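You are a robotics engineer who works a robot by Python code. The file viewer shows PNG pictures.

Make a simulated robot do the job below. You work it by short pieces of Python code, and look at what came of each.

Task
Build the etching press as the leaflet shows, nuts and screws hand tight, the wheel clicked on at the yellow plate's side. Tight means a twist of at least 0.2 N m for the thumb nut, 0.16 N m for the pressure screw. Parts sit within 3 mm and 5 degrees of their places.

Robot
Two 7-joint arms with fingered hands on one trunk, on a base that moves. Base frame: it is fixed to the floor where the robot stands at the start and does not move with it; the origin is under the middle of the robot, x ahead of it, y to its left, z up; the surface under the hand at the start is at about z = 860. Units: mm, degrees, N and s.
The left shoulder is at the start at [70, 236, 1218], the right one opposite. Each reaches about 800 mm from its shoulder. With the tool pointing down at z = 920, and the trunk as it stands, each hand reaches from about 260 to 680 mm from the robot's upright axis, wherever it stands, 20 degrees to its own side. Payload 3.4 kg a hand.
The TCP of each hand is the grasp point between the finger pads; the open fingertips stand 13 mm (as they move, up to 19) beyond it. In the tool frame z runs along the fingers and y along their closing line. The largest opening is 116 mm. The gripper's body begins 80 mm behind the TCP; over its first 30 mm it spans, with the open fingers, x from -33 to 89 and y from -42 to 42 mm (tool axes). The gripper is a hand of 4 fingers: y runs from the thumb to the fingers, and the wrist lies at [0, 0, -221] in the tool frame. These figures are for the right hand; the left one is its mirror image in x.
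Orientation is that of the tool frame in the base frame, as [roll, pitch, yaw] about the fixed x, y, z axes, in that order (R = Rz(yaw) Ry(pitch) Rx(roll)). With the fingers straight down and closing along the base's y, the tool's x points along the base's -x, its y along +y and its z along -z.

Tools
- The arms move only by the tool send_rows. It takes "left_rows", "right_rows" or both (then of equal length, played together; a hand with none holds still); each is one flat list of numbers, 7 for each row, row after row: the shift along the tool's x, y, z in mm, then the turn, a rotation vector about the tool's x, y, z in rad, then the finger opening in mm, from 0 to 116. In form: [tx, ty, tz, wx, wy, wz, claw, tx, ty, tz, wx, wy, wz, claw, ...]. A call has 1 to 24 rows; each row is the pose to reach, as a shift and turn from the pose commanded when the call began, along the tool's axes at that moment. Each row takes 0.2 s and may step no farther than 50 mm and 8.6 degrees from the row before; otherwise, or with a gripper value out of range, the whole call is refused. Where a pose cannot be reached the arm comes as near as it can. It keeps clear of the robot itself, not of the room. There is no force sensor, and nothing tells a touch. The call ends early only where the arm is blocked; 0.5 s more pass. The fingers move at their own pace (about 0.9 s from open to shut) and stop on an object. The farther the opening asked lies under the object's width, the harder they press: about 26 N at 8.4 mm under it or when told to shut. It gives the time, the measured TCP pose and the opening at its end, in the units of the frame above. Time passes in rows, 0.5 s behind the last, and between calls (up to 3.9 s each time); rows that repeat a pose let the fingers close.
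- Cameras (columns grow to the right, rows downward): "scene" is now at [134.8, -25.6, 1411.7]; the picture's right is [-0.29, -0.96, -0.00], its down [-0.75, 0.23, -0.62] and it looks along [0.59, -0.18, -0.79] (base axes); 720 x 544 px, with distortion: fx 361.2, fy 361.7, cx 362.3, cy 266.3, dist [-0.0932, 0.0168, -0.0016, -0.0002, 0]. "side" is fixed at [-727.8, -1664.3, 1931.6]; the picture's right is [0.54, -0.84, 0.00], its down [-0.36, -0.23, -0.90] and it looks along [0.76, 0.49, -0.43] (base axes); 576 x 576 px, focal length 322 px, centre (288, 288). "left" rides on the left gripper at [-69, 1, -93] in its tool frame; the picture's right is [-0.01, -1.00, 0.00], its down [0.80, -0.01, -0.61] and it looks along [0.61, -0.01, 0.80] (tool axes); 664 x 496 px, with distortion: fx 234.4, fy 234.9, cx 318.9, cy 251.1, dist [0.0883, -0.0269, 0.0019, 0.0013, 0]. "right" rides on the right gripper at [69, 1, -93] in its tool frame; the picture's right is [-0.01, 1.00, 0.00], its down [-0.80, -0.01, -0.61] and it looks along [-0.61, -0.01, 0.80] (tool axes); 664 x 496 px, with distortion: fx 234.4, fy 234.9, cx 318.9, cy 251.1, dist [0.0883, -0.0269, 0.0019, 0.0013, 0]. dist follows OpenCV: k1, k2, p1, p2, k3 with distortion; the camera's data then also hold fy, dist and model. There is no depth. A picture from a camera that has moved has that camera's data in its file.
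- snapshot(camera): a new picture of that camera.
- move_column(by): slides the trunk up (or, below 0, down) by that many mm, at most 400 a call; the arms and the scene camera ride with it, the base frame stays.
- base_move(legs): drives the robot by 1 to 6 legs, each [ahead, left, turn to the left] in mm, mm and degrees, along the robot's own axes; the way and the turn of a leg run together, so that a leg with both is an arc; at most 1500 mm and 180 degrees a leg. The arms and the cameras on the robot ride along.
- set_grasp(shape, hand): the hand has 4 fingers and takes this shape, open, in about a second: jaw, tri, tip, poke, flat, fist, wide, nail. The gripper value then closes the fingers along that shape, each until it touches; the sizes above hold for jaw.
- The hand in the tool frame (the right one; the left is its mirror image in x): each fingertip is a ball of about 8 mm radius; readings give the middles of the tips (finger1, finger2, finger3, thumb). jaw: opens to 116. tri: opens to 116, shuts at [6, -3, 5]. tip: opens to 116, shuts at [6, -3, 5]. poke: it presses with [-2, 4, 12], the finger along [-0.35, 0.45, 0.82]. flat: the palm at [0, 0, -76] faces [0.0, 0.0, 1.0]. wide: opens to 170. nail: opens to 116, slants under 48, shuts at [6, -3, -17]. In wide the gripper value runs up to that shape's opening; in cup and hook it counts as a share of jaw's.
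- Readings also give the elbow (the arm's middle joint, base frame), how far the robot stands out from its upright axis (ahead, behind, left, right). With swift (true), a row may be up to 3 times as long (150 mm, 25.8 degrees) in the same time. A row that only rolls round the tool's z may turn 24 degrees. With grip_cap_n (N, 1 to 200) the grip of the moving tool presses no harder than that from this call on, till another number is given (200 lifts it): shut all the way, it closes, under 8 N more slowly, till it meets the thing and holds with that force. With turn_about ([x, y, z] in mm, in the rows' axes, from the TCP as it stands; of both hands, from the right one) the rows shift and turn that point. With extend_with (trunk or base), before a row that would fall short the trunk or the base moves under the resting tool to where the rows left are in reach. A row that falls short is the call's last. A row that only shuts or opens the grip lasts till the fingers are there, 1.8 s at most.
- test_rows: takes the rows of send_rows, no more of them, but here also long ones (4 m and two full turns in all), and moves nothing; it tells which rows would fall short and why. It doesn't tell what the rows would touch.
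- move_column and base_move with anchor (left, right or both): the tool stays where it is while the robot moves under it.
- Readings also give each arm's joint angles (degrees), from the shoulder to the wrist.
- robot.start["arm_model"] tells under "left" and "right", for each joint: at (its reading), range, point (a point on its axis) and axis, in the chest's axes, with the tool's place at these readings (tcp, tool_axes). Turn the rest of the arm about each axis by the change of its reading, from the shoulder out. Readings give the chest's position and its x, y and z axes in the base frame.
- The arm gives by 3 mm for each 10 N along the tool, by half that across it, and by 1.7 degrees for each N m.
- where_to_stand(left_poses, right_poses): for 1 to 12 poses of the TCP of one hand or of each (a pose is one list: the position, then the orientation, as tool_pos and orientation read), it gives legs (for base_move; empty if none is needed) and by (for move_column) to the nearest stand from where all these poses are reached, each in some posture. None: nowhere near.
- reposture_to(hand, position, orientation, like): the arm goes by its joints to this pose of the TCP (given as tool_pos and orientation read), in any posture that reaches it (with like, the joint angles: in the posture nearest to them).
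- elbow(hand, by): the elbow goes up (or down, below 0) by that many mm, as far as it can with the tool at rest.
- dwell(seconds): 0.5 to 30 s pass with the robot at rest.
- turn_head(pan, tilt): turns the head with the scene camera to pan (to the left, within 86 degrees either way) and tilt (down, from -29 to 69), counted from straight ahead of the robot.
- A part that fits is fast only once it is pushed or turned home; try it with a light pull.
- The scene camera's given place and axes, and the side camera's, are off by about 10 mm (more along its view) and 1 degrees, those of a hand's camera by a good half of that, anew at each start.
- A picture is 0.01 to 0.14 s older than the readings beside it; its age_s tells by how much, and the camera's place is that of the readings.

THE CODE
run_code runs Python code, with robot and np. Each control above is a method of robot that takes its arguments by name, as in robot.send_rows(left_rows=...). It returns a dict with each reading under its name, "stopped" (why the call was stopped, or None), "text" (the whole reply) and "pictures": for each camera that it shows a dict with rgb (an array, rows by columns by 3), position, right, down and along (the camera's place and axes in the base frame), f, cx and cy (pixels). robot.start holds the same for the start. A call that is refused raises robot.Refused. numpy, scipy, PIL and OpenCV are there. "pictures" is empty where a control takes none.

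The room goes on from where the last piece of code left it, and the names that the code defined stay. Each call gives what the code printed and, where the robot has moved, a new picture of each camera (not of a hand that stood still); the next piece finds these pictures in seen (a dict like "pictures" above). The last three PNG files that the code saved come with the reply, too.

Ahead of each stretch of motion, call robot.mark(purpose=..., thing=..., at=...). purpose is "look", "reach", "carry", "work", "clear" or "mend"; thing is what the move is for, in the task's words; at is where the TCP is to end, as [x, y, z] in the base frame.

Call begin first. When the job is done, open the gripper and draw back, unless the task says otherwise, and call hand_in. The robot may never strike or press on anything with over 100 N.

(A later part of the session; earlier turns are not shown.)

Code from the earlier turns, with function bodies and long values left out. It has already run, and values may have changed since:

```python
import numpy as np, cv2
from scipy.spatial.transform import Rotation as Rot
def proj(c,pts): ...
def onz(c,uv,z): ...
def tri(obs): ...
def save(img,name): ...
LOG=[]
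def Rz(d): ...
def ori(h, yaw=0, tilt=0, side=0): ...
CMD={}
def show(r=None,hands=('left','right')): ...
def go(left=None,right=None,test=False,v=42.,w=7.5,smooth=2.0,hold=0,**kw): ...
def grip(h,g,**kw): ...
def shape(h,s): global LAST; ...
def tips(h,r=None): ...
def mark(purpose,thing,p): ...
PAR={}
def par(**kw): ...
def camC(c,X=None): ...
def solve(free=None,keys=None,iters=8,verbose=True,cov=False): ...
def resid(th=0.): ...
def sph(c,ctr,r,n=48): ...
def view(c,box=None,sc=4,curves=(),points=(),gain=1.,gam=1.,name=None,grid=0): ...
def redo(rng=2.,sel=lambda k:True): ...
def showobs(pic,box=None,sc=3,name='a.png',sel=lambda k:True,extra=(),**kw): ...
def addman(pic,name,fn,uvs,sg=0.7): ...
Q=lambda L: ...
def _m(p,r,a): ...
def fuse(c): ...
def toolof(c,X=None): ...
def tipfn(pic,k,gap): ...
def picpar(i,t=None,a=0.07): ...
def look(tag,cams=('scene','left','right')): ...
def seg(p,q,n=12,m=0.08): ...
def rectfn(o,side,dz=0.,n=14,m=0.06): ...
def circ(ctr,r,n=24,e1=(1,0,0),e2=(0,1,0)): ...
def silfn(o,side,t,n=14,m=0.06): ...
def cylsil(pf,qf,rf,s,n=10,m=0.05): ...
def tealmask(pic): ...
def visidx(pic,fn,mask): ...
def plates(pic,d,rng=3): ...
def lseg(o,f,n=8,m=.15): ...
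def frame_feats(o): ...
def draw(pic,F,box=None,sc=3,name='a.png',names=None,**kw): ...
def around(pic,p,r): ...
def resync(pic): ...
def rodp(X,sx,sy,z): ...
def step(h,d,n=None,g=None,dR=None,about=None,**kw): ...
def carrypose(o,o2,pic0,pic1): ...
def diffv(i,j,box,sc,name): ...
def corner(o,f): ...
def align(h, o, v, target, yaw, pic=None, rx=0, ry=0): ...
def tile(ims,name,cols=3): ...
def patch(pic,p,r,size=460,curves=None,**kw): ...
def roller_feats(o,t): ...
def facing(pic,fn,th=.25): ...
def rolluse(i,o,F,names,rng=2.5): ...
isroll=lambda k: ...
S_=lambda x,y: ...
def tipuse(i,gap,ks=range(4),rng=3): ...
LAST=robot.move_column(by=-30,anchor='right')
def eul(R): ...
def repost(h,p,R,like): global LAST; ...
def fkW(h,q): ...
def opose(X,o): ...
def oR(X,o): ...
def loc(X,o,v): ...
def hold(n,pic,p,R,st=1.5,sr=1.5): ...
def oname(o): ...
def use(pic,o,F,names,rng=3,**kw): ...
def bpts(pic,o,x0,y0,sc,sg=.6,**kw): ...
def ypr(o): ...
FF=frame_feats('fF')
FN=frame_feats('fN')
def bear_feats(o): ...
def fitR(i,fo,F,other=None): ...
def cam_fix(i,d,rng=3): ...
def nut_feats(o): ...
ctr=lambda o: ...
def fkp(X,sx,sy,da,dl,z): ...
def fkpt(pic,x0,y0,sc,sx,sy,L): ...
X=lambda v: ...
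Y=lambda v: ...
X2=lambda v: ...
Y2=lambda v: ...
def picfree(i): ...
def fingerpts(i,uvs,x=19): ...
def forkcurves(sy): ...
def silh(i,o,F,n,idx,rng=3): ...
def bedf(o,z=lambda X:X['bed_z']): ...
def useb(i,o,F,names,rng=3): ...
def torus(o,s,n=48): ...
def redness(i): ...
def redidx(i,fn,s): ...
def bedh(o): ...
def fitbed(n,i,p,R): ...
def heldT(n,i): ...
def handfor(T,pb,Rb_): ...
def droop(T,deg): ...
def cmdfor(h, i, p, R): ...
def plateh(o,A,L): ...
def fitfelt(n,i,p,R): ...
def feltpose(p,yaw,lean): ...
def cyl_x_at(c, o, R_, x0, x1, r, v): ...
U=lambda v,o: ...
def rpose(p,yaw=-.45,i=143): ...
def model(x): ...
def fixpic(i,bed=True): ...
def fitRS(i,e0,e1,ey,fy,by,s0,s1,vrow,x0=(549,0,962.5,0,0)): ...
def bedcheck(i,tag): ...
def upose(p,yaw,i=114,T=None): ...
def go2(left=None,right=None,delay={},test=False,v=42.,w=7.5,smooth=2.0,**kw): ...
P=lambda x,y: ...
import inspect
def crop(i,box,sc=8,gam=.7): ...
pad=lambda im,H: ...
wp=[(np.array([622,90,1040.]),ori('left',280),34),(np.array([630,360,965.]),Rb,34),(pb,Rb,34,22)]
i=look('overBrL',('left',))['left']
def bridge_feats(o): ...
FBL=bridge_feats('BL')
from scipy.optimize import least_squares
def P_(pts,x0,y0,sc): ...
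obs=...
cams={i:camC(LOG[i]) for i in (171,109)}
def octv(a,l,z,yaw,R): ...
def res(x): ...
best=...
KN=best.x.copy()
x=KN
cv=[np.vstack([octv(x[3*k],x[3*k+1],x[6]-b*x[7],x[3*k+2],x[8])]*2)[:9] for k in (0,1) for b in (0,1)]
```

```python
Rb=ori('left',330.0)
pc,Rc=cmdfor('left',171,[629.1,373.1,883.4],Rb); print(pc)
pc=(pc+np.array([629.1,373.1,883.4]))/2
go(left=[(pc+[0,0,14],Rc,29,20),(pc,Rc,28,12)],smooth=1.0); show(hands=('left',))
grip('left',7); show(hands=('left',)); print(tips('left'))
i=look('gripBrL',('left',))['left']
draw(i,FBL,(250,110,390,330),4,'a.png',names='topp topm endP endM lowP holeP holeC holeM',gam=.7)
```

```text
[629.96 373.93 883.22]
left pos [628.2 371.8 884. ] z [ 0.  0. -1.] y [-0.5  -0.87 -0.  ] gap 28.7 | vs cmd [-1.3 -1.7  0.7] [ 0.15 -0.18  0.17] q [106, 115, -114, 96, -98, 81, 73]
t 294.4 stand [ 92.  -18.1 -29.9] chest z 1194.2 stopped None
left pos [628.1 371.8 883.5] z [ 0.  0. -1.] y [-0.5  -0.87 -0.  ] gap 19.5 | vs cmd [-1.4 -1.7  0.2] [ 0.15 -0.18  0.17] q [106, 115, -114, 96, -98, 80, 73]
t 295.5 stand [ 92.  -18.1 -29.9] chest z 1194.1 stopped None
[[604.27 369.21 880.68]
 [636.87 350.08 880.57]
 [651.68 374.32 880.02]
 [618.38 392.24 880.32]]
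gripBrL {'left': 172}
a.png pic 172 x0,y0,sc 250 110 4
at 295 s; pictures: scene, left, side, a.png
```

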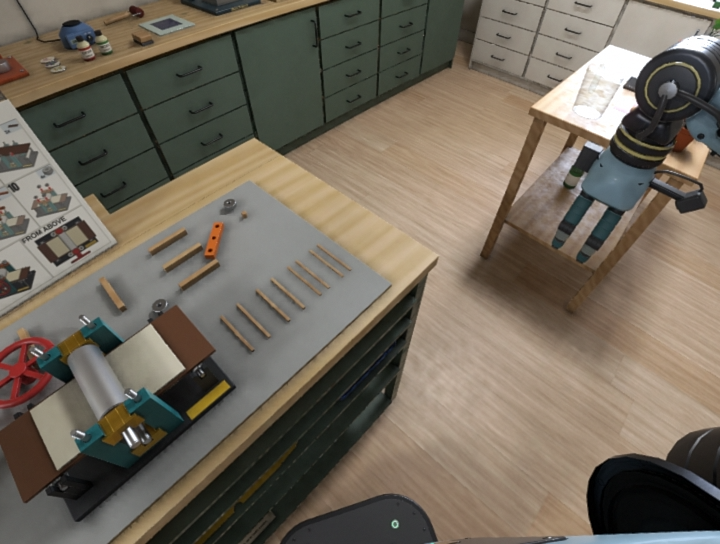

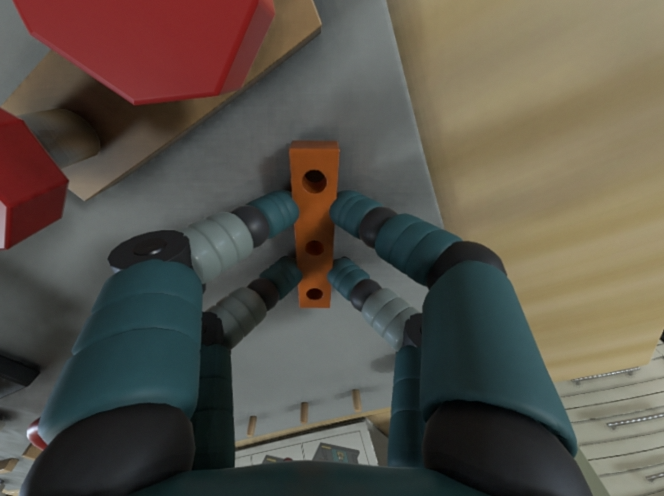

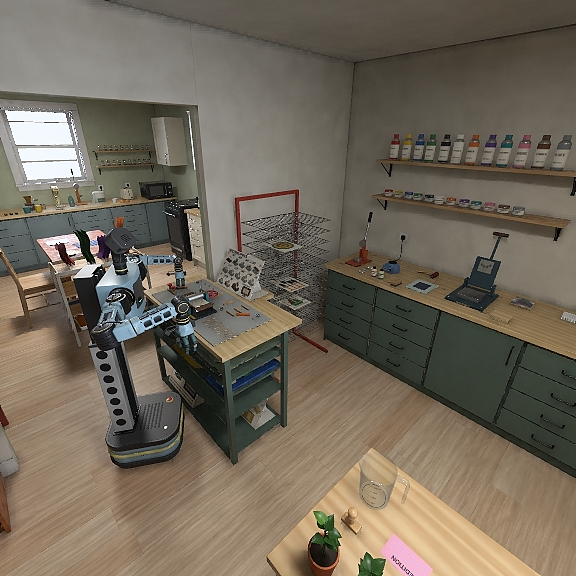

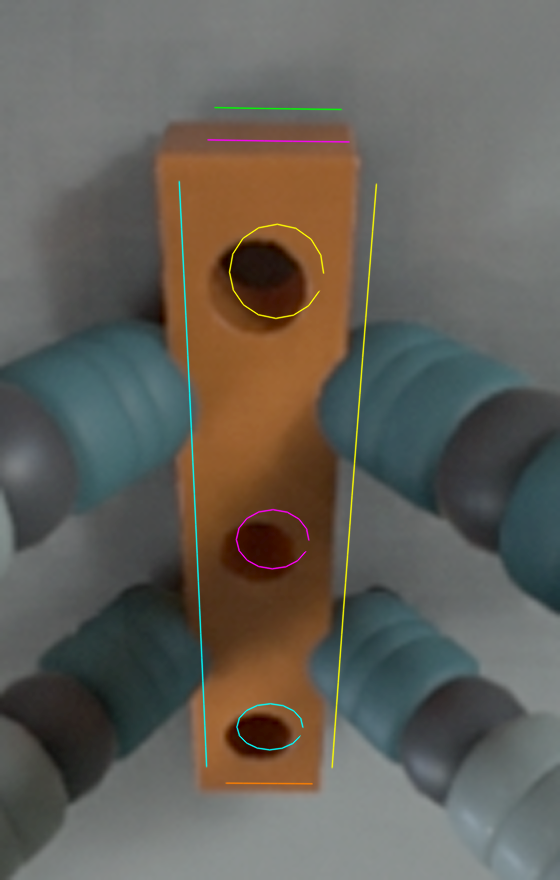

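```python
hold('BLh',172,np.array([628.9,371.0,882.0]),Rz(60.0))
FH=bridge_feats(('BLh',172)); BN='topPp topPm topMp topMm endP endM lowP holeP holeC holeM'
for rng in (4,2):
    use(172,('BLh',172),FH,BN,rng)
    solve(free=lambda k:k.startswith('BLh_'))
eul=lambda R:Rot.from_matrix(R).as_euler('xyz',degrees=True).round(2)
print(loc(PAR,('BLh',172),[0,0,0]),eul(oR(PAR,('BLh',172))),toolof(LOG[172])[0])
draw(172,FH,(250,110,390,330),4,'a.png',names=BN,gam=.7)
TB=heldT('BLh',172); print(TB[0])
ph,Rh=handfor(TB,[617.3,0.45,1011.4+12.6+5],Rz(0)); print(ph,Rot.from_matrix(Rh@ori('left',270).T).as_rotvec(degrees=True))
print(rodp(PAR,1,1,1011.4),rodp(PAR,1,-1,1011.4),rodp(PAR,-1,1,1011.4),rodp(PAR,-1,-1,1011.4), {k:round(float(PAR[k]),2) for k in PAR if k.startswith('rod')})
```

```text
rms px 0.302 n 6
rms px 0.306 n 6
[629.11 371.15 882.5 ] [ 0.24 -0.23 60.2 ] [628.59 371.68 883.32]
a.png pic 172 x0,y0,sc 250 110 4
[0.72 0.2  0.82]
[ 617.51    1.18 1029.82] [-0.26  0.13 -0.06]
[ 617.27   32.55 1011.4 ] [ 617.05  -31.77 1011.4 ] [ 481.12   33.   1011.4 ] [ 480.91  -31.32 1011.4 ] {'rodFL_a': 620.42, 'rodFL_l': 18.98, 'rodFL_z': 931.23, 'rodFR_a': 621.45, 'rodFR_l': -57.6, 'rodFR_z': 934.44, 'rodNR_a': 483.0, 'rodNR_l': -45.0, 'rodNR_z': 943.3, 'rod_a': 549.09, 'rod_l': 0.61, 'rod_z': 1011.36, 'rod_yaw': -0.19, 'rod_A': 136.15, 'rod_L': 64.32, 'rod_r': 3.88, 'rod_rt': 3.59}
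at 295 s; pictures: a.png
```

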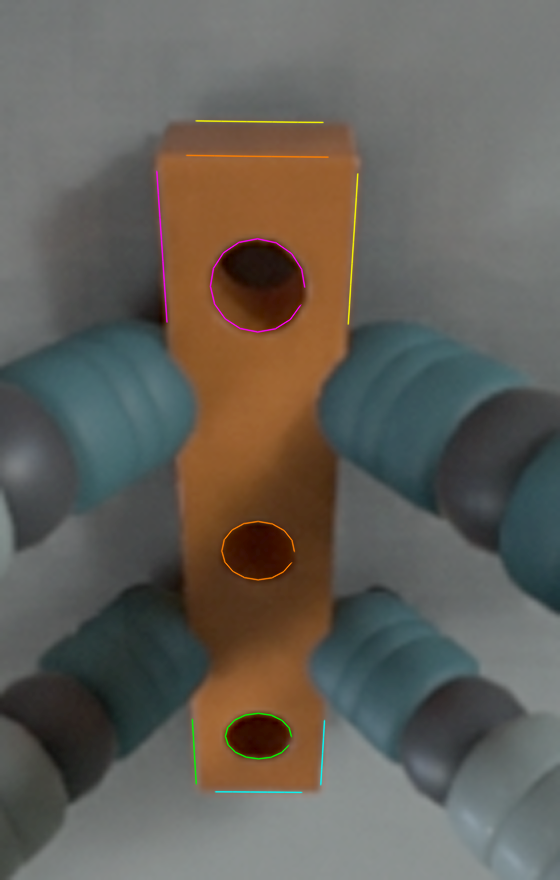

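```python
Rh=ori('left',269.8); ph=np.array([617.9,1.6,1028.5])
mark('carry','bridge',[617.4,1.1,998.5])
pc=CMD['left'][0]
wp=[(pc+[0,0,50],None,7,22),(np.array([622,140,1040.]),ori('left',278),7),(np.array([ph[0],ph[1],1040.]),Rh,7,35),(ph,Rh,7,8)]
go(left=wp); show(hands=('left',))
i=look('hoverBrL',('left',))['left']
FH=bridge_feats(('BLh',i))
draw(i,FH,(230,90,400,340),4,'a.png',names=BN,gam=.7)
draw(i,FF,(230,90,400,340),4,'b.png',gam=.7,names='topOL topIL topNL topFL topOR topNR topFR vONL vOFL')
```

```text
left pos [ 617.4   -0.1 1027.6] z [ 0. -0. -1.] y [-1.  0. -0.] gap 19.4 | vs cmd [-0.5 -1.7 -0.9] [-0.1 -0.2  0. ] q [109, 66, -101, 111, -81, 93, 74]
t 299.5 stand [ 92.  -18.1 -29.9] chest z 1191.3 stopped None
hoverBrL {'left': 173}
a.png pic 173 x0,y0,sc 230 90 4
b.png pic 173 x0,y0,sc 230 90 4
at 300 s; pictures: scene, left, side, a.png, b.png
```

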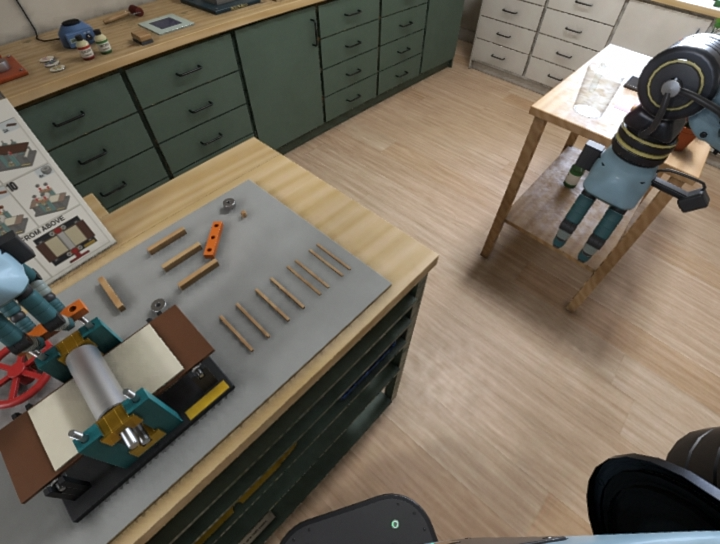

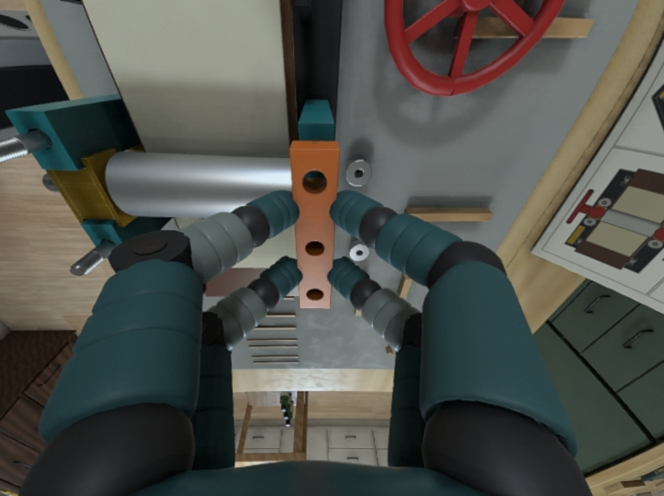

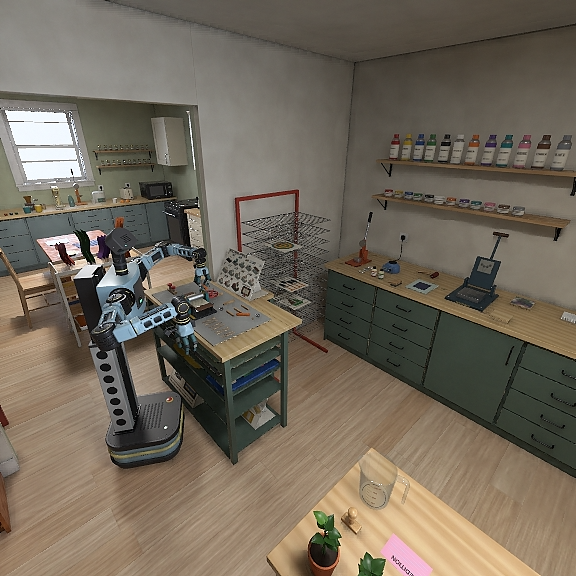

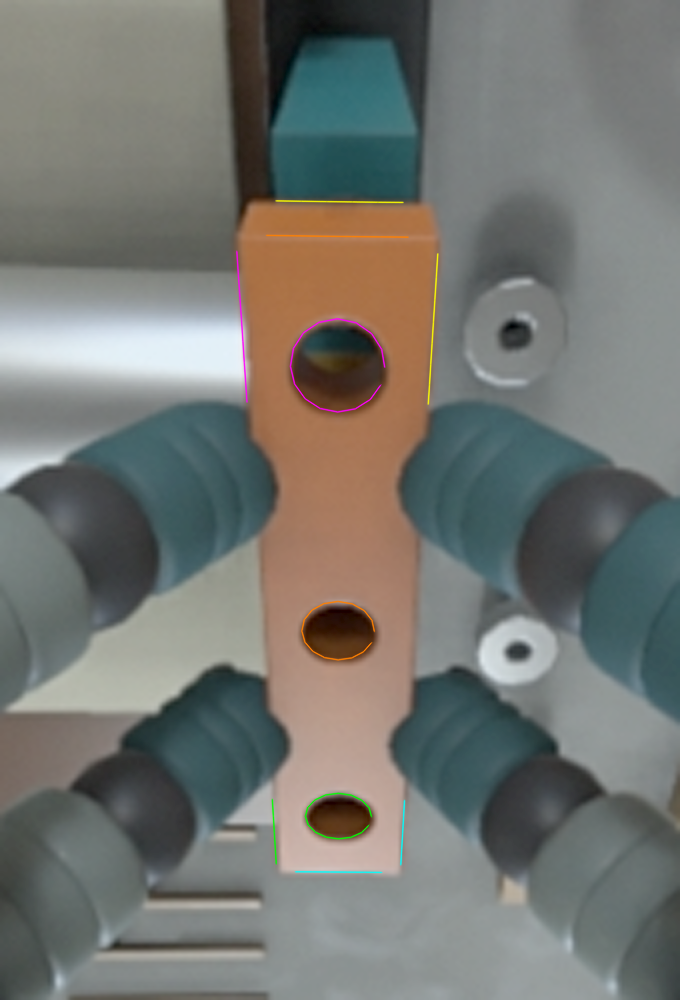

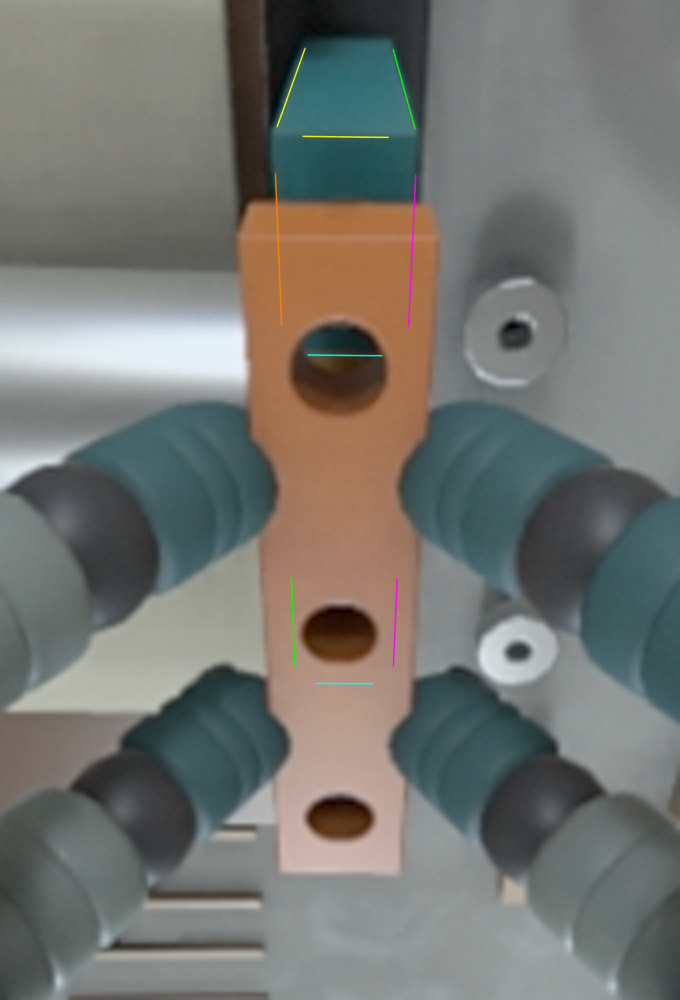

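```python
def postfeats(o,sy):
    F={}
    for sx,n in((1,'F'),(-1,'N')):
        F['s'+n]=lseg(o,lambda X,sx=sx:([sx*X['fr_T']/2,sy*(X['fr_W']/2-7),0],[sx*X['fr_T']/2,sy*X['fr_W']/2,0]),5,.1)
        F['v'+n]=lseg(o,lambda X,sx=sx:([sx*X['fr_T']/2,sy*X['fr_W']/2,0],[sx*X['fr_T']/2,sy*X['fr_W']/2,-30]),6,.1)
    return F
PF=postfeats('fF',1)
i=173
for rng in (3,2):
    use(i,'fF',FF,'topOL',rng); use(i,'fF',PF,'sF sN vF vN',rng); use(i,'fN',FN,'topFL topOL topIL topNL topNR',rng)
    solve(free=picfree(i))
use(i,('BLh',i),FH,BN,1.8); solve(free=lambda k:k.startswith('BLh_'))
def brrep(n,i,sx):
    o=(n,i)
    for sy in(1,-1):
        h=loc(PAR,o,[0,sy*PAR['br_h'],-PAR['br_H']]); s=1 if h[1]>0 else -1
        print('hole bottom',h.round(2),'minus rod',(h-rodp(PAR,sx,s,1011.4)).round(2))
    print('eul',eul(oR(PAR,o)),'tool',toolof(LOG[i])[0].round(2),'cmd',LOG[i]['cmd'][LOG[i]['name']][0])
brrep('BLh',i,1)
t=np.linspace(0,2*np.pi,25)
rc=[rodp(PAR,sx,sy,1011.4)+np.c_[3.2*np.cos(t),3.2*np.sin(t),0*t] for sx,sy in((1,1),(-1,1),(-1,-1))]
cv=[f(PAR,None) for f in (FF['topOL'],PF['sF'],PF['sN'],PF['vF'],PF['vN'],FF['topIL'])]+rc
save(np.hstack([view(i,(285,95,345,205),8,curves=cv,gam=.6),view(i,(0,95,140,315),4,curves=rc+[FN[n](PAR,None) for n in 'topFL topOL topIL topNL topNR'.split()],gam=.6)]),'a.png')
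```

```text
rms px 0.943 n 6
rms px 0.75 n 6
rms px 0.441 n 6
hole bottom [ 617.     30.85 1014.71] minus rod [-0.27 -1.7   3.31]
hole bottom [ 616.93  -33.26 1014.52] minus rod [-0.12 -1.48  3.12]
eul [ 0.17 -0.35 -0.06] tool [ 617.06   -0.46 1027.9 ] cmd [ 617.9    1.6 1028.5]
at 300 s; pictures: a.png
```

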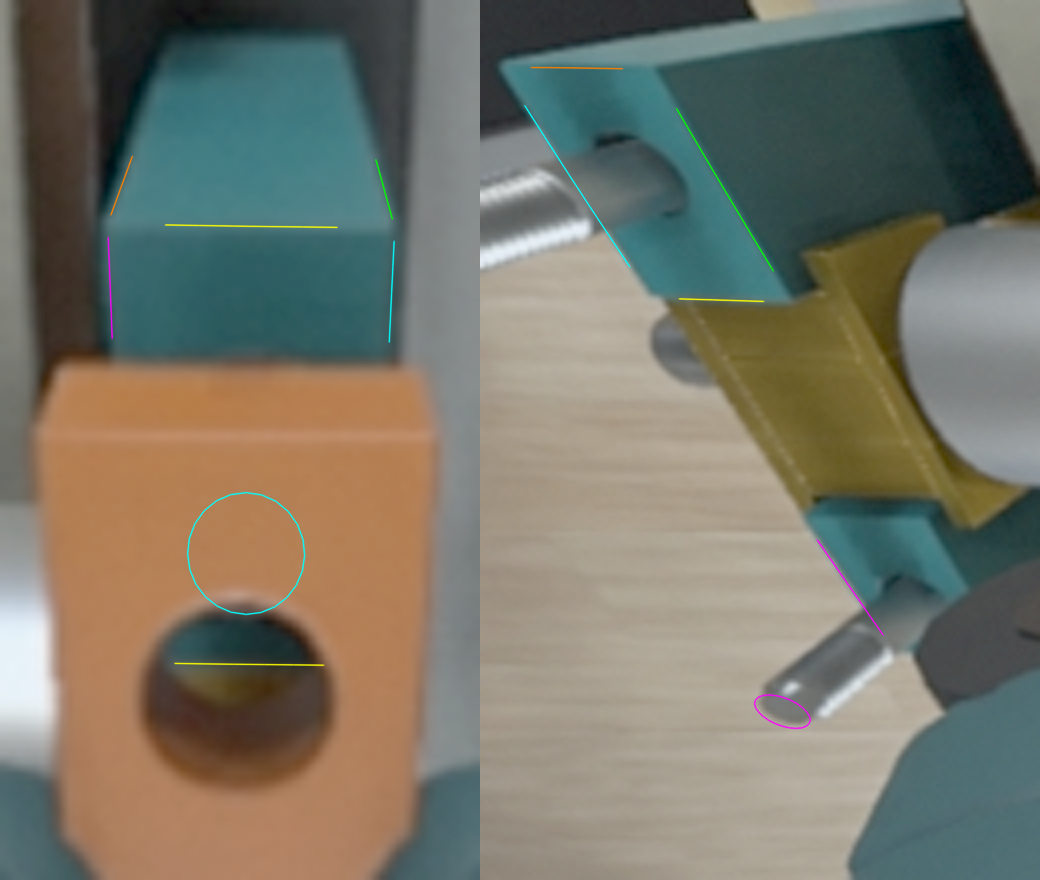

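```python
p=CMD['left'][0]+[0.1,0.9,0]; R=Rz(-0.1)@CMD['left'][1]
go(left=[(p+[0,0,-1.5],R,7,1.5),(p+[0,0,-7.5],R,7,3)],smooth=0.5); show(hands=('left',))
i=look('inBrL',('left',))['left']
def fitpicL(i):
    for rng in (3,2):
        use(i,'fF',FF,'topOL',rng); use(i,'fF',PF,'sF sN vF vN',rng); use(i,'fN',FN,'topFL topOL topIL topNR',rng)
        solve(free=picfree(i))
fitpicL(i)
FH=bridge_feats(('BLh',i)); brrep('BLh',i,1)
draw(i,FH,(270,100,370,320),4,'a.png',names=BN,gam=.7)
```

```text
left pos [ 617.     0.6 1020.8] z [ 0. -0. -1.] y [-1.  0. -0.] gap 19.4 | vs cmd [-1.  -1.9 -0.2] [-0.2 -0.2  0.2] q [108, 66, -102, 111, -82, 92, 74]
t 301.1 stand [ 92.  -18.1 -29.9] chest z 1191.3 stopped None
inBrL {'left': 174}
rms px 1.023 n 6
rms px 0.724 n 6
hole bottom [ 616.78   32.12 1007.49] minus rod [-0.49 -0.43 -3.91]
hole bottom [ 616.78  -31.99 1007.35] minus rod [-0.28 -0.22 -4.05]
eul [ 0.13 -0.41 -0.  ] tool [ 616.86    0.81 1020.71] cmd [ 618.     2.5 1021. ]
a.png pic 174 x0,y0,sc 270 100 4
at 301 s; pictures: scene, left, side, a.png
```

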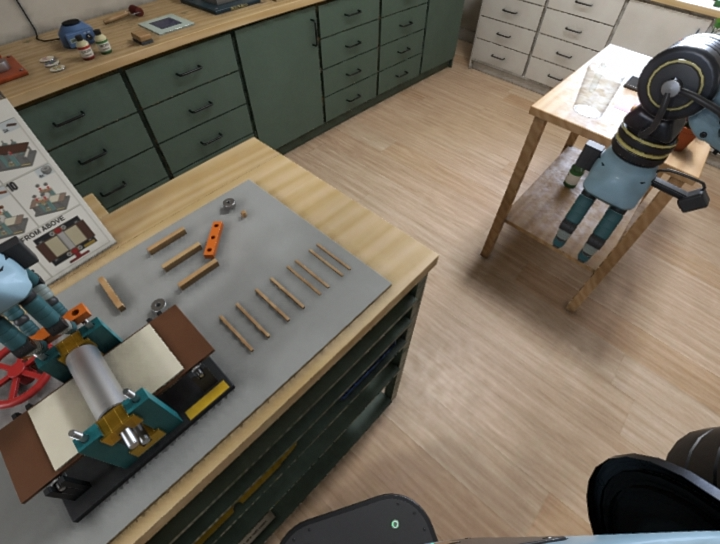

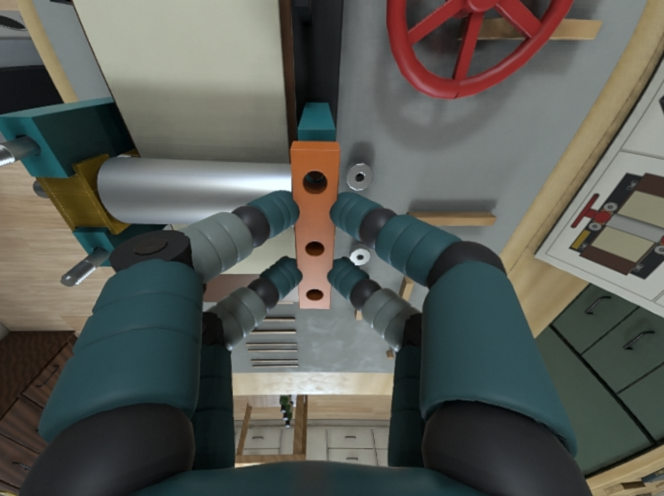

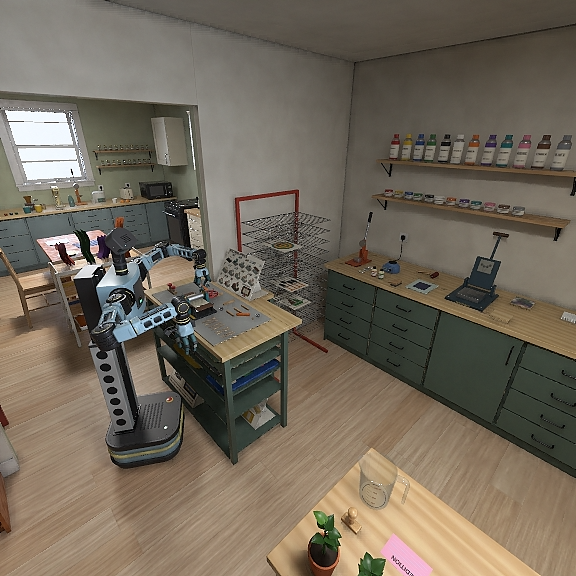

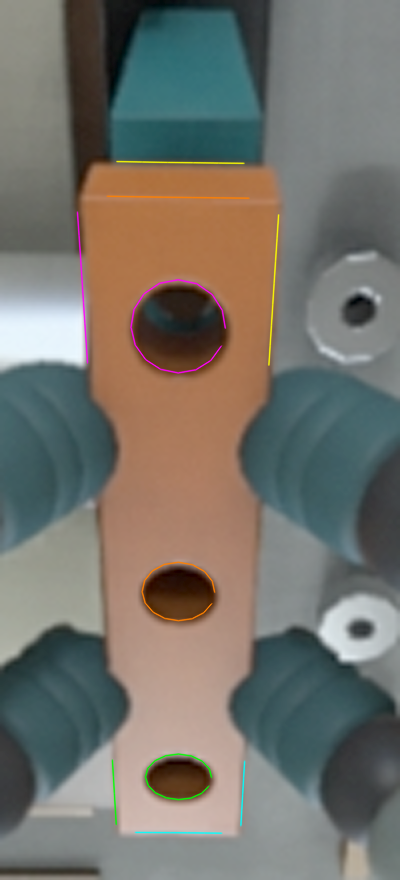

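```python
p=CMD['left'][0]+[0.3,0.2,-23.3]; R=CMD['left'][1]
go(left=[(p+[0,0,5],R,7,9),(p,R,7,4)],smooth=1.0); show(hands=('left',))
i=look('seatBrL',('left',))['left']; fitpicL(i)
FH=bridge_feats(('BLh',i)); use(i,('BLh',i),FH,'topPp topPm topMp topMm endP endM holeC',1.8); solve(free=lambda k:k.startswith('BLh_')); brrep('BLh',i,1)
draw(i,FH,(270,100,370,320),4,'a.png',names=BN,gam=.7)
```

```text
left pos [617.4   1.8 997.7] z [ 0.01 -0.   -1.  ] y [-1.    0.   -0.01] gap 19.1 | vs cmd [-0.9 -0.9 -0. ] [-0.2 -0.3  0.2] q [106, 67, -103, 112, -84, 89, 74]
t 302.6 stand [ 92.  -18.1 -29.9] chest z 1191.3 stopped None
seatBrL {'left': 175}
rms px 0.878 n 6
rms px 0.821 n 6
rms px 0.501 n 6
hole bottom [616.68  32.06 983.94] minus rod [ -0.58  -0.49 -27.46]
hole bottom [616.3  -32.05 983.77] minus rod [ -0.76  -0.27 -27.63]
eul [ 0.16 -0.81 -0.34] tool [616.51   0.78 997.03] cmd [618.3   2.7 997.7]
a.png pic 175 x0,y0,sc 270 100 4
at 303 s; pictures: scene, left, side, a.png
```

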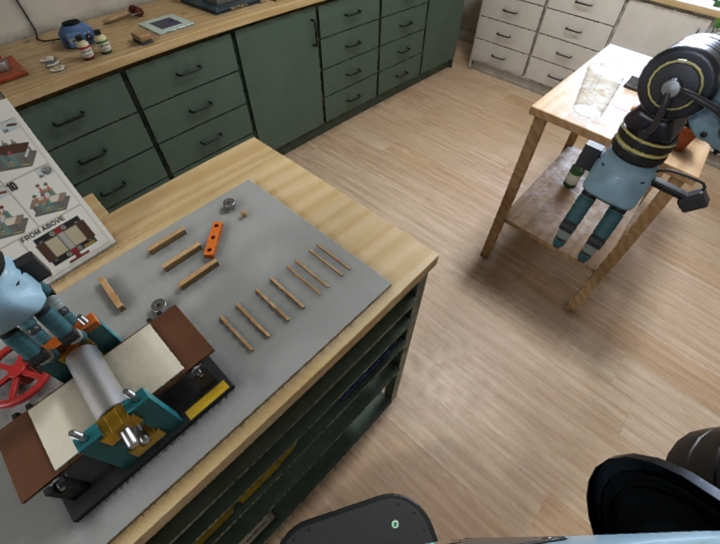

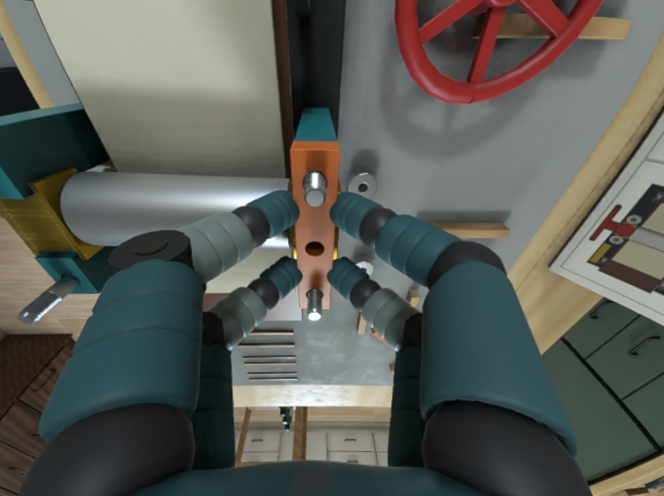

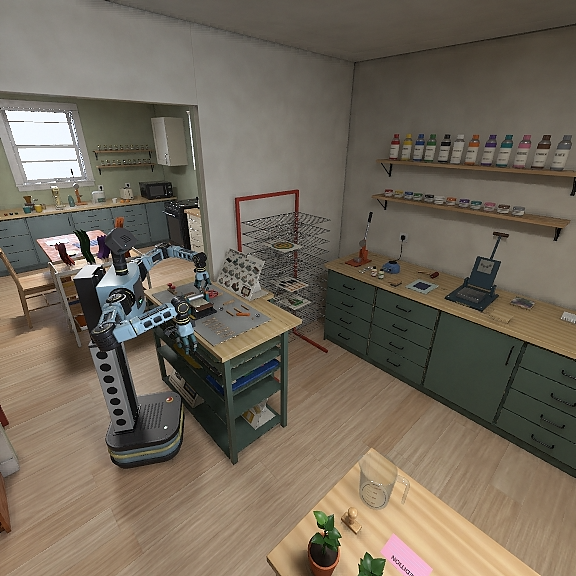

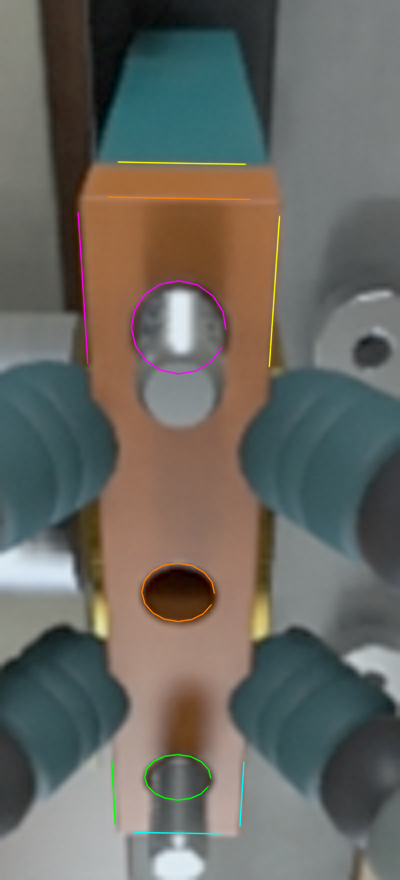

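```python
p=CMD['left'][0]; R=CMD['left'][1]
mark('clear','bridge',p+[0,0,45])
grip('left',30)
go(left=[(p+[0,0,45],R,34,22)],smooth=1.0); show(hands=('left',))
i=look('relBrL',('left',))['left']
N=np.array([765,385,884.]); ims=[]
for j in range(len(LOG)):
    if LOG[j]['name']=='side': continue
    uv=proj(camC(LOG[j]),N[None])[0]; H,W=LOG[j]['rgb'].shape[:2]
    if 20<uv[0]<W-20 and 20<uv[1]<H-20:
        d=np.linalg.norm(np.array(camC(LOG[j])[0] if not isinstance(camC(LOG[j]),dict) else camC(LOG[j])['position'])-N) if False else 0
        ims.append((j,uv))
print([(j,uv.round()) for j,uv in ims])
```

```text
left pos [ 617.7   -0.4 1042.4] z [ 0. -0. -1.] y [-1.  0. -0.] gap 34.8 | vs cmd [-0.6 -3.1 -0.3] [-0.2 -0.2  0.1] q [109, 66, -99, 110, -80, 95, 74]
t 305.3 stand [ 92.  -18.1 -29.9] chest z 1191.3 stopped None
relBrL {'left': 176}
[(0, array([179., 202.])), (1, array([527., 349.])), (4, array([ 93., 286.])), (8, array([ 93., 286.])), (10, array([173., 239.])), (12, array([114., 237.])), (13, array([108., 239.])), (14, array([ 92., 286.])), (17, array([ 92., 286.])), (21, array([ 92., 286.])), (23, array([ 92., 286.])), (25, array([271., 242.])), (26, array([ 93., 286.])), (27, array([ 92., 286.])), (30, array([ 92., 286.])), (40, array([ 93., 286.])), (44, array([ 92., 286.])), (50, array([340., 389.])), (51, array([ 84., 277.])), (52, array([ 83., 276.])), (54, array([246., 369.])), (55, array([246., 378.])), (56, array([ 83., 276.])), (57, array([245., 383.])), (58, array([235., 418.])), (59, array([ 84., 276.])), (60, array([234., 424.])), (61, array([ 84., 276.])), (62, array([ 30., 291.])), (64, array([386., 365.])), (66, array([ 29., 291.])), (69, array([185., 323.])), (70, array([ 30., 291.])), (71, array([188., 331.])), (72, array([188., 333.])), (73,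 array([187., 334.])), (74, array([175., 365.])), (75, array([ 30., 291.])), (77, array([ 30., 291.])), (79, array([578., 299.])), (80, array([ 29., 290.])), (83, array([ 30., 292.])), (84, array([606., 323.])), (85, array([ 30., 291.])), (90, array([ 30., 291.])), (92, array([547., 347.])), (93, array([ 30., 290.])), (94, array([561., 371.])), (95, array([564., 376.])), (97, array([ 29., 290.])), (101, array([ 30., 291.])), (107, array([ 30., 291.])), (110, array([222., 381.])), (111, array([ 31., 291.])), (112, array([148., 264.])), (113, array([203., 326.])), (117, array([146., 263.])), (121, array([146., 263.])), (123, array([116., 300.])), (124, array([146., 263.])), (125, array([152., 380.])), (126, array([146., 263.])), (127, array([124., 326.])), (128, array([147., 263.])), (129, array([153., 362.])), (130, array([146., 263.])), (131, array([324., 443.])), (132, array([146., 263.])), (133, array([324., 454.])), (134, array([324., 442.])), (135, array([323., 441.])), (136, array([180., 389.])), (137, array([146., 263.])), (138, array([175., 403.])), (139, array([174., 404.])), (140, array([146., 263.])), (142, array([147., 265.])), (144, array([623., 345.])), (145, array([147., 266.])), (146, array([637., 353.])), (147, array([148., 265.])), (148, array([637., 353.])), (149, array([631., 351.])), (150, array([634., 351.])), (152, array([146., 265.])), (154, array([504., 398.])), (155, array([147., 265.])), (159, array([504., 397.])), (160, array([146., 265.])), (171, array([406., 330.])), (172, array([423., 371.]))]
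at 305 s; pictures: scene, left, side
```

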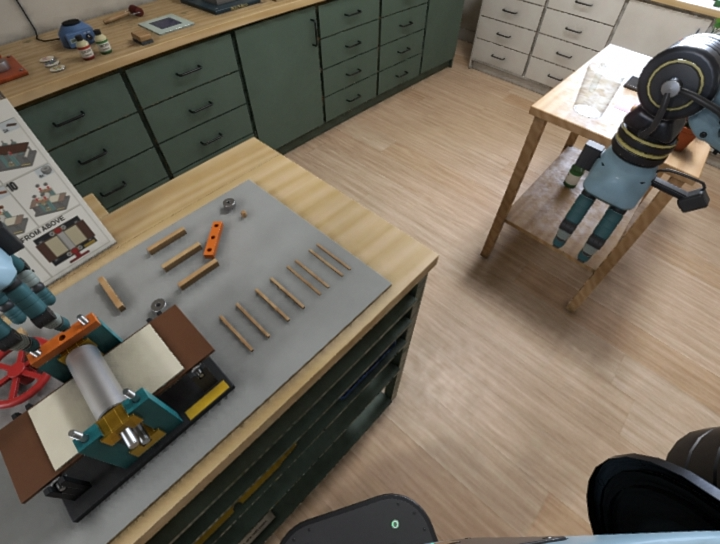

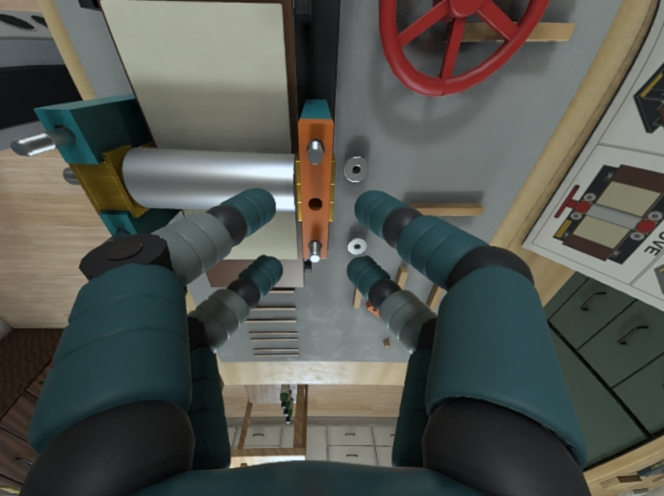

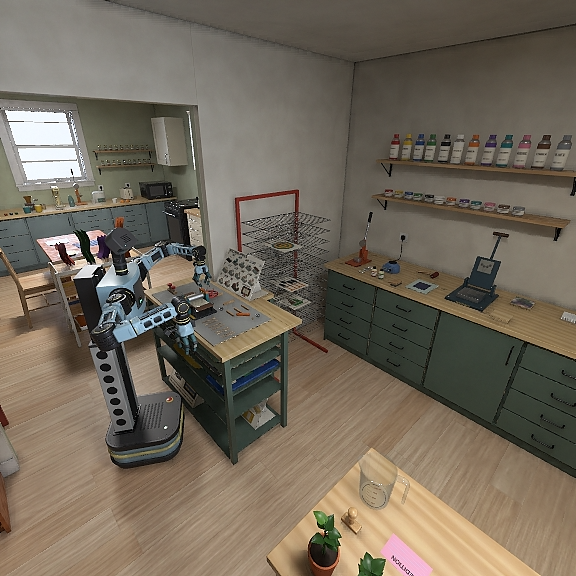

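```python
def around(j,P,r=25,sc=6,gam=.7,**kw):
    uv=proj(camC(LOG[j]),np.array(P,float)[None])[0]
    x0=int(np.clip(uv[0]-r,0,LOG[j]['rgb'].shape[1]-2*r)); y0=int(np.clip(uv[1]-r,0,LOG[j]['rgb'].shape[0]-2*r))
    return view(j,(x0,y0,x0+2*r,y0+2*r),sc,gam=gam,**kw),(x0,y0)
out=[around(j,N,30,5) for j in (4,12,13,25,112)]
print([o[1] for o in out])
r1=np.hstack([o[0] for o in out])
out=[around(j,P,30,5) for j,P in ((131,(659,-16,880)),(133,(659,-16,880)),(133,(671,-115,880)),(67,(797,-345,880)),(68,(797,-345,880)))]
r2=np.hstack([o[0] for o in out])
out=[around(j,P,30,5) for j,P in ((65,(797,-345,880)),(45,(671,-115,880)),(43,(671,-115,880)),(164,(659,-16,880)),(163,(659,-16,880)))]
r3=np.hstack([o[0] for o in out])
save(np.vstack([r1,r2,r3]),'a.png')
```

```text
[(62, 255), (83, 207), (78, 209), (240, 211), (117, 234)]
at 305 s; pictures: a.png
```

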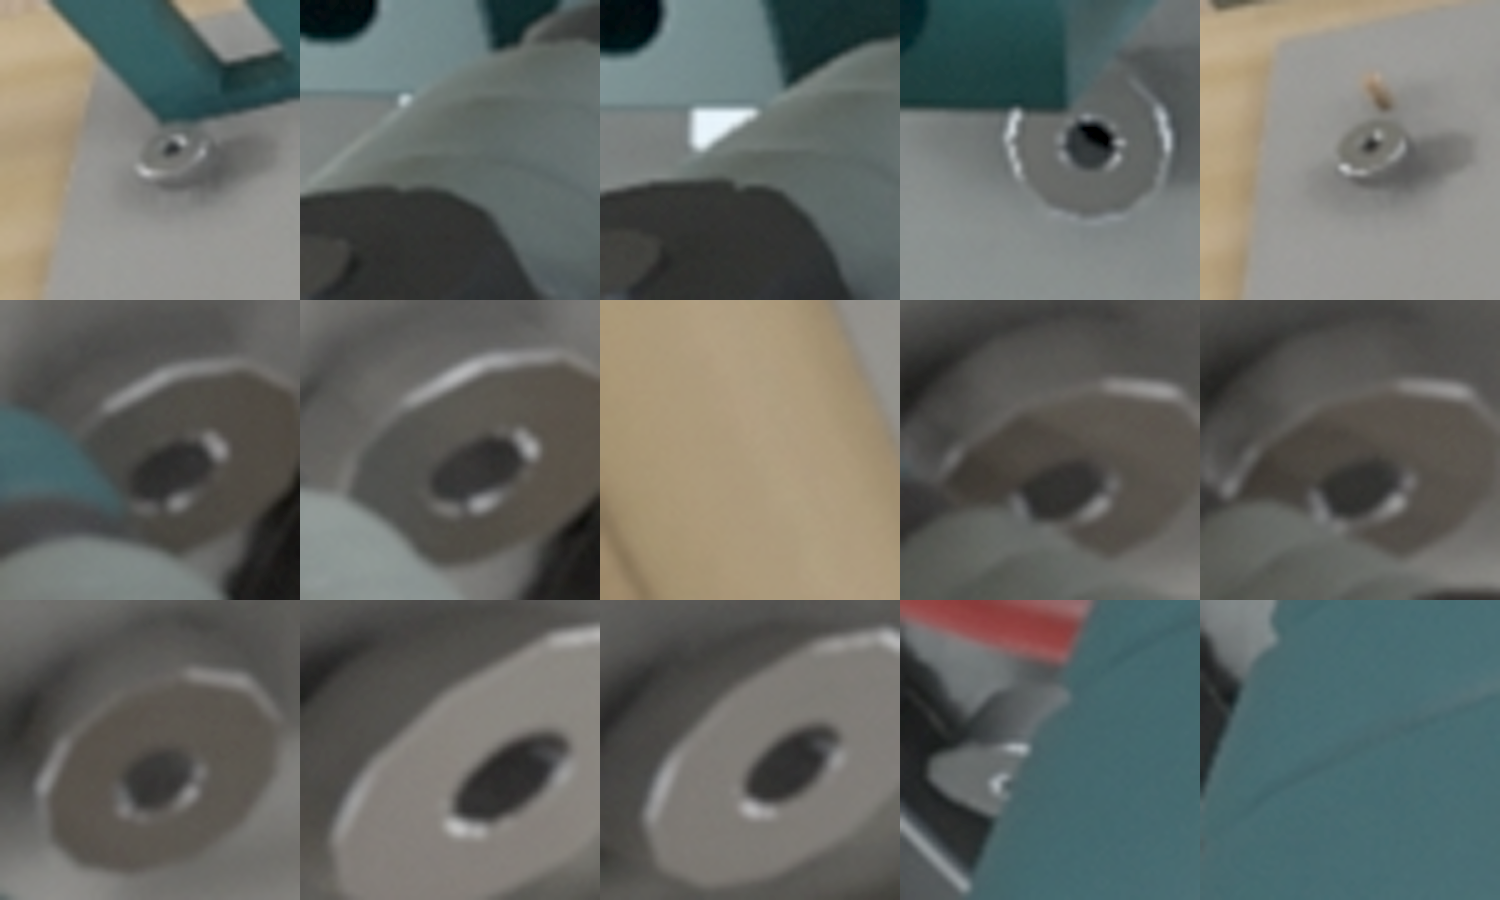

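```python
def T_(obs): 
    r=tri([(camC(LOG[j]),uv) for j,uv in obs]); return r
o=[(4,P_([(172,149)],62,255,5)[0]),(25,P_([(190,146)],240,211,5)[0]),(112,P_([(172,146)],117,234,5)[0])]
print(T_(o)); print([onz(camC(LOG[j]),uv,883.5)[0].round(1) for j,uv in o])
print('peg',onz(camC(LOG[112]),P_([(186,104)],117,234,5)[0],870)[0], onz(camC(LOG[112]),P_([(172,78)],117,234,5)[0],885)[0])
for j,pts in ((169,P_([(545,187),(563,735)],280,140,7)),(173,P_([(516,333),(517,651)],230,90,4))):
    print(j,[onz(camC(LOG[j]),uv,883.5)[0].round(1) for uv in pts])
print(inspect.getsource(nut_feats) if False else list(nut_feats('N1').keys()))
print(LAST['left_fingertips'])
```

```text
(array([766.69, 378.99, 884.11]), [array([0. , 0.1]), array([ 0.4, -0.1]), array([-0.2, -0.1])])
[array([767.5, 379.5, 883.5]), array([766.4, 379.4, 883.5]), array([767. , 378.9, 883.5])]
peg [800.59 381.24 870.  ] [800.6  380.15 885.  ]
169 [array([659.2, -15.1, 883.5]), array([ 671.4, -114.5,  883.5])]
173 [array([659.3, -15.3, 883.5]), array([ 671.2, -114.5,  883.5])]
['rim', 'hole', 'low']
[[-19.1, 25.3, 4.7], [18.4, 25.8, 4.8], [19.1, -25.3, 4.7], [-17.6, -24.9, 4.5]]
at 305 s; pictures: none, as the robot has not moved
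```

```python
NL=np.array([766.6,379.3,884.0])
mark('reach','thumb nut',NL)
shape('left','tri'); print(LAST['left_fingertips'],LAST['left_finger_gap'])
Rn=ori('left',355)
def pinch(h,R,P,off=(6,-3,0)):
    o=np.array(off,float); 
    if h=='left': o[0]*=-1
    return np.array(P,float)-R@o
ph=pinch('left',Rn,[766.6,379.3,922])
wp=[(np.array([640,90,1045.]),ori('left',285),90),(ph+[-8,-20,35],Rn,44),(ph,Rn,42,22)]
go(left=wp,test=True)
```

```text
[[-18.4, 64.7, 5.2], [19.1, 64.4, 4.3], [18.8, -65.0, 4.4], [-17.8, -64.3, 4.9]] 114.4
every row is in reach
left fingertips at the last pose, as now bent (base frame): [[801.0, 122.0, 916.0], [836.0, 109.0, 917.0], [879.0, 232.0, 916.0], [844.0, 244.0, 916.0]]
at 306 s; pictures: scene, left, side
```

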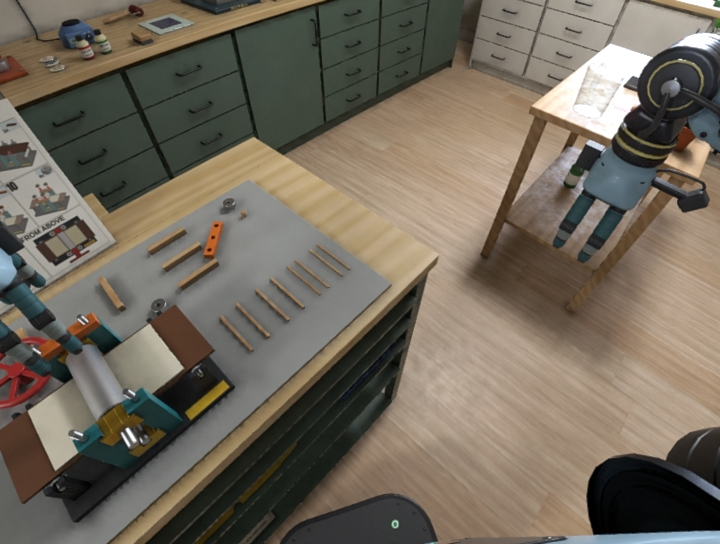

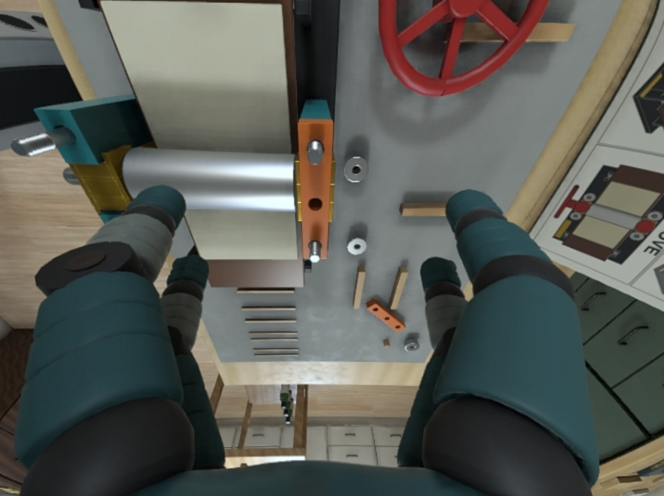

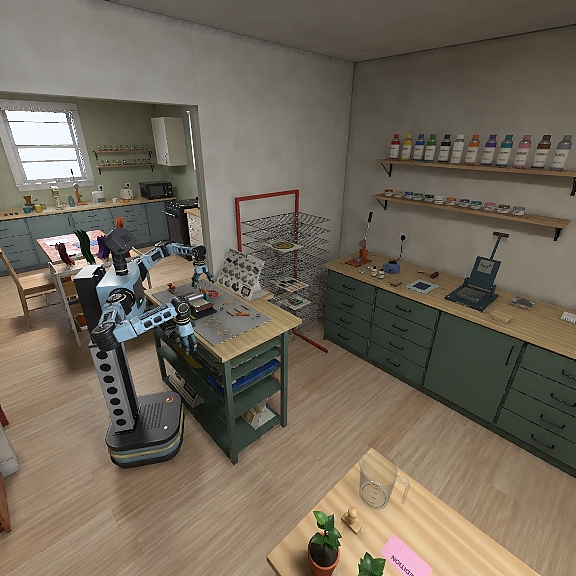

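```python
go(left=wp); show(hands=('left',)); print(LAST['left_fingertips'])
i=look('overNL',('left',))['left']
view(i,(200,100,440,340),4,name='a.png',gam=.8);
```

```text
left pos [771.5 375.3 922.1] z [-0. -0. -1.] y [-0.09 -1.    0.  ] gap 43.0 | vs cmd [-0.8 -0.5  0.1] [-0.2   0.02  0.  ] q [89, 80, -101, 48, -82, 81, 83]
t 310.0 stand [ 92.  -18.1 -29.9] chest z 1194.8 stopped None
[[-19.0, 29.0, 4.9], [19.0, 29.3, 4.6], [18.9, -29.1, 4.7], [-19.1, -29.7, 4.9]]
overNL {'left': 177}
a.png pic 177 x0,y0,sc 200 100 4
at 310 s; pictures: scene, left, side, a.png
```

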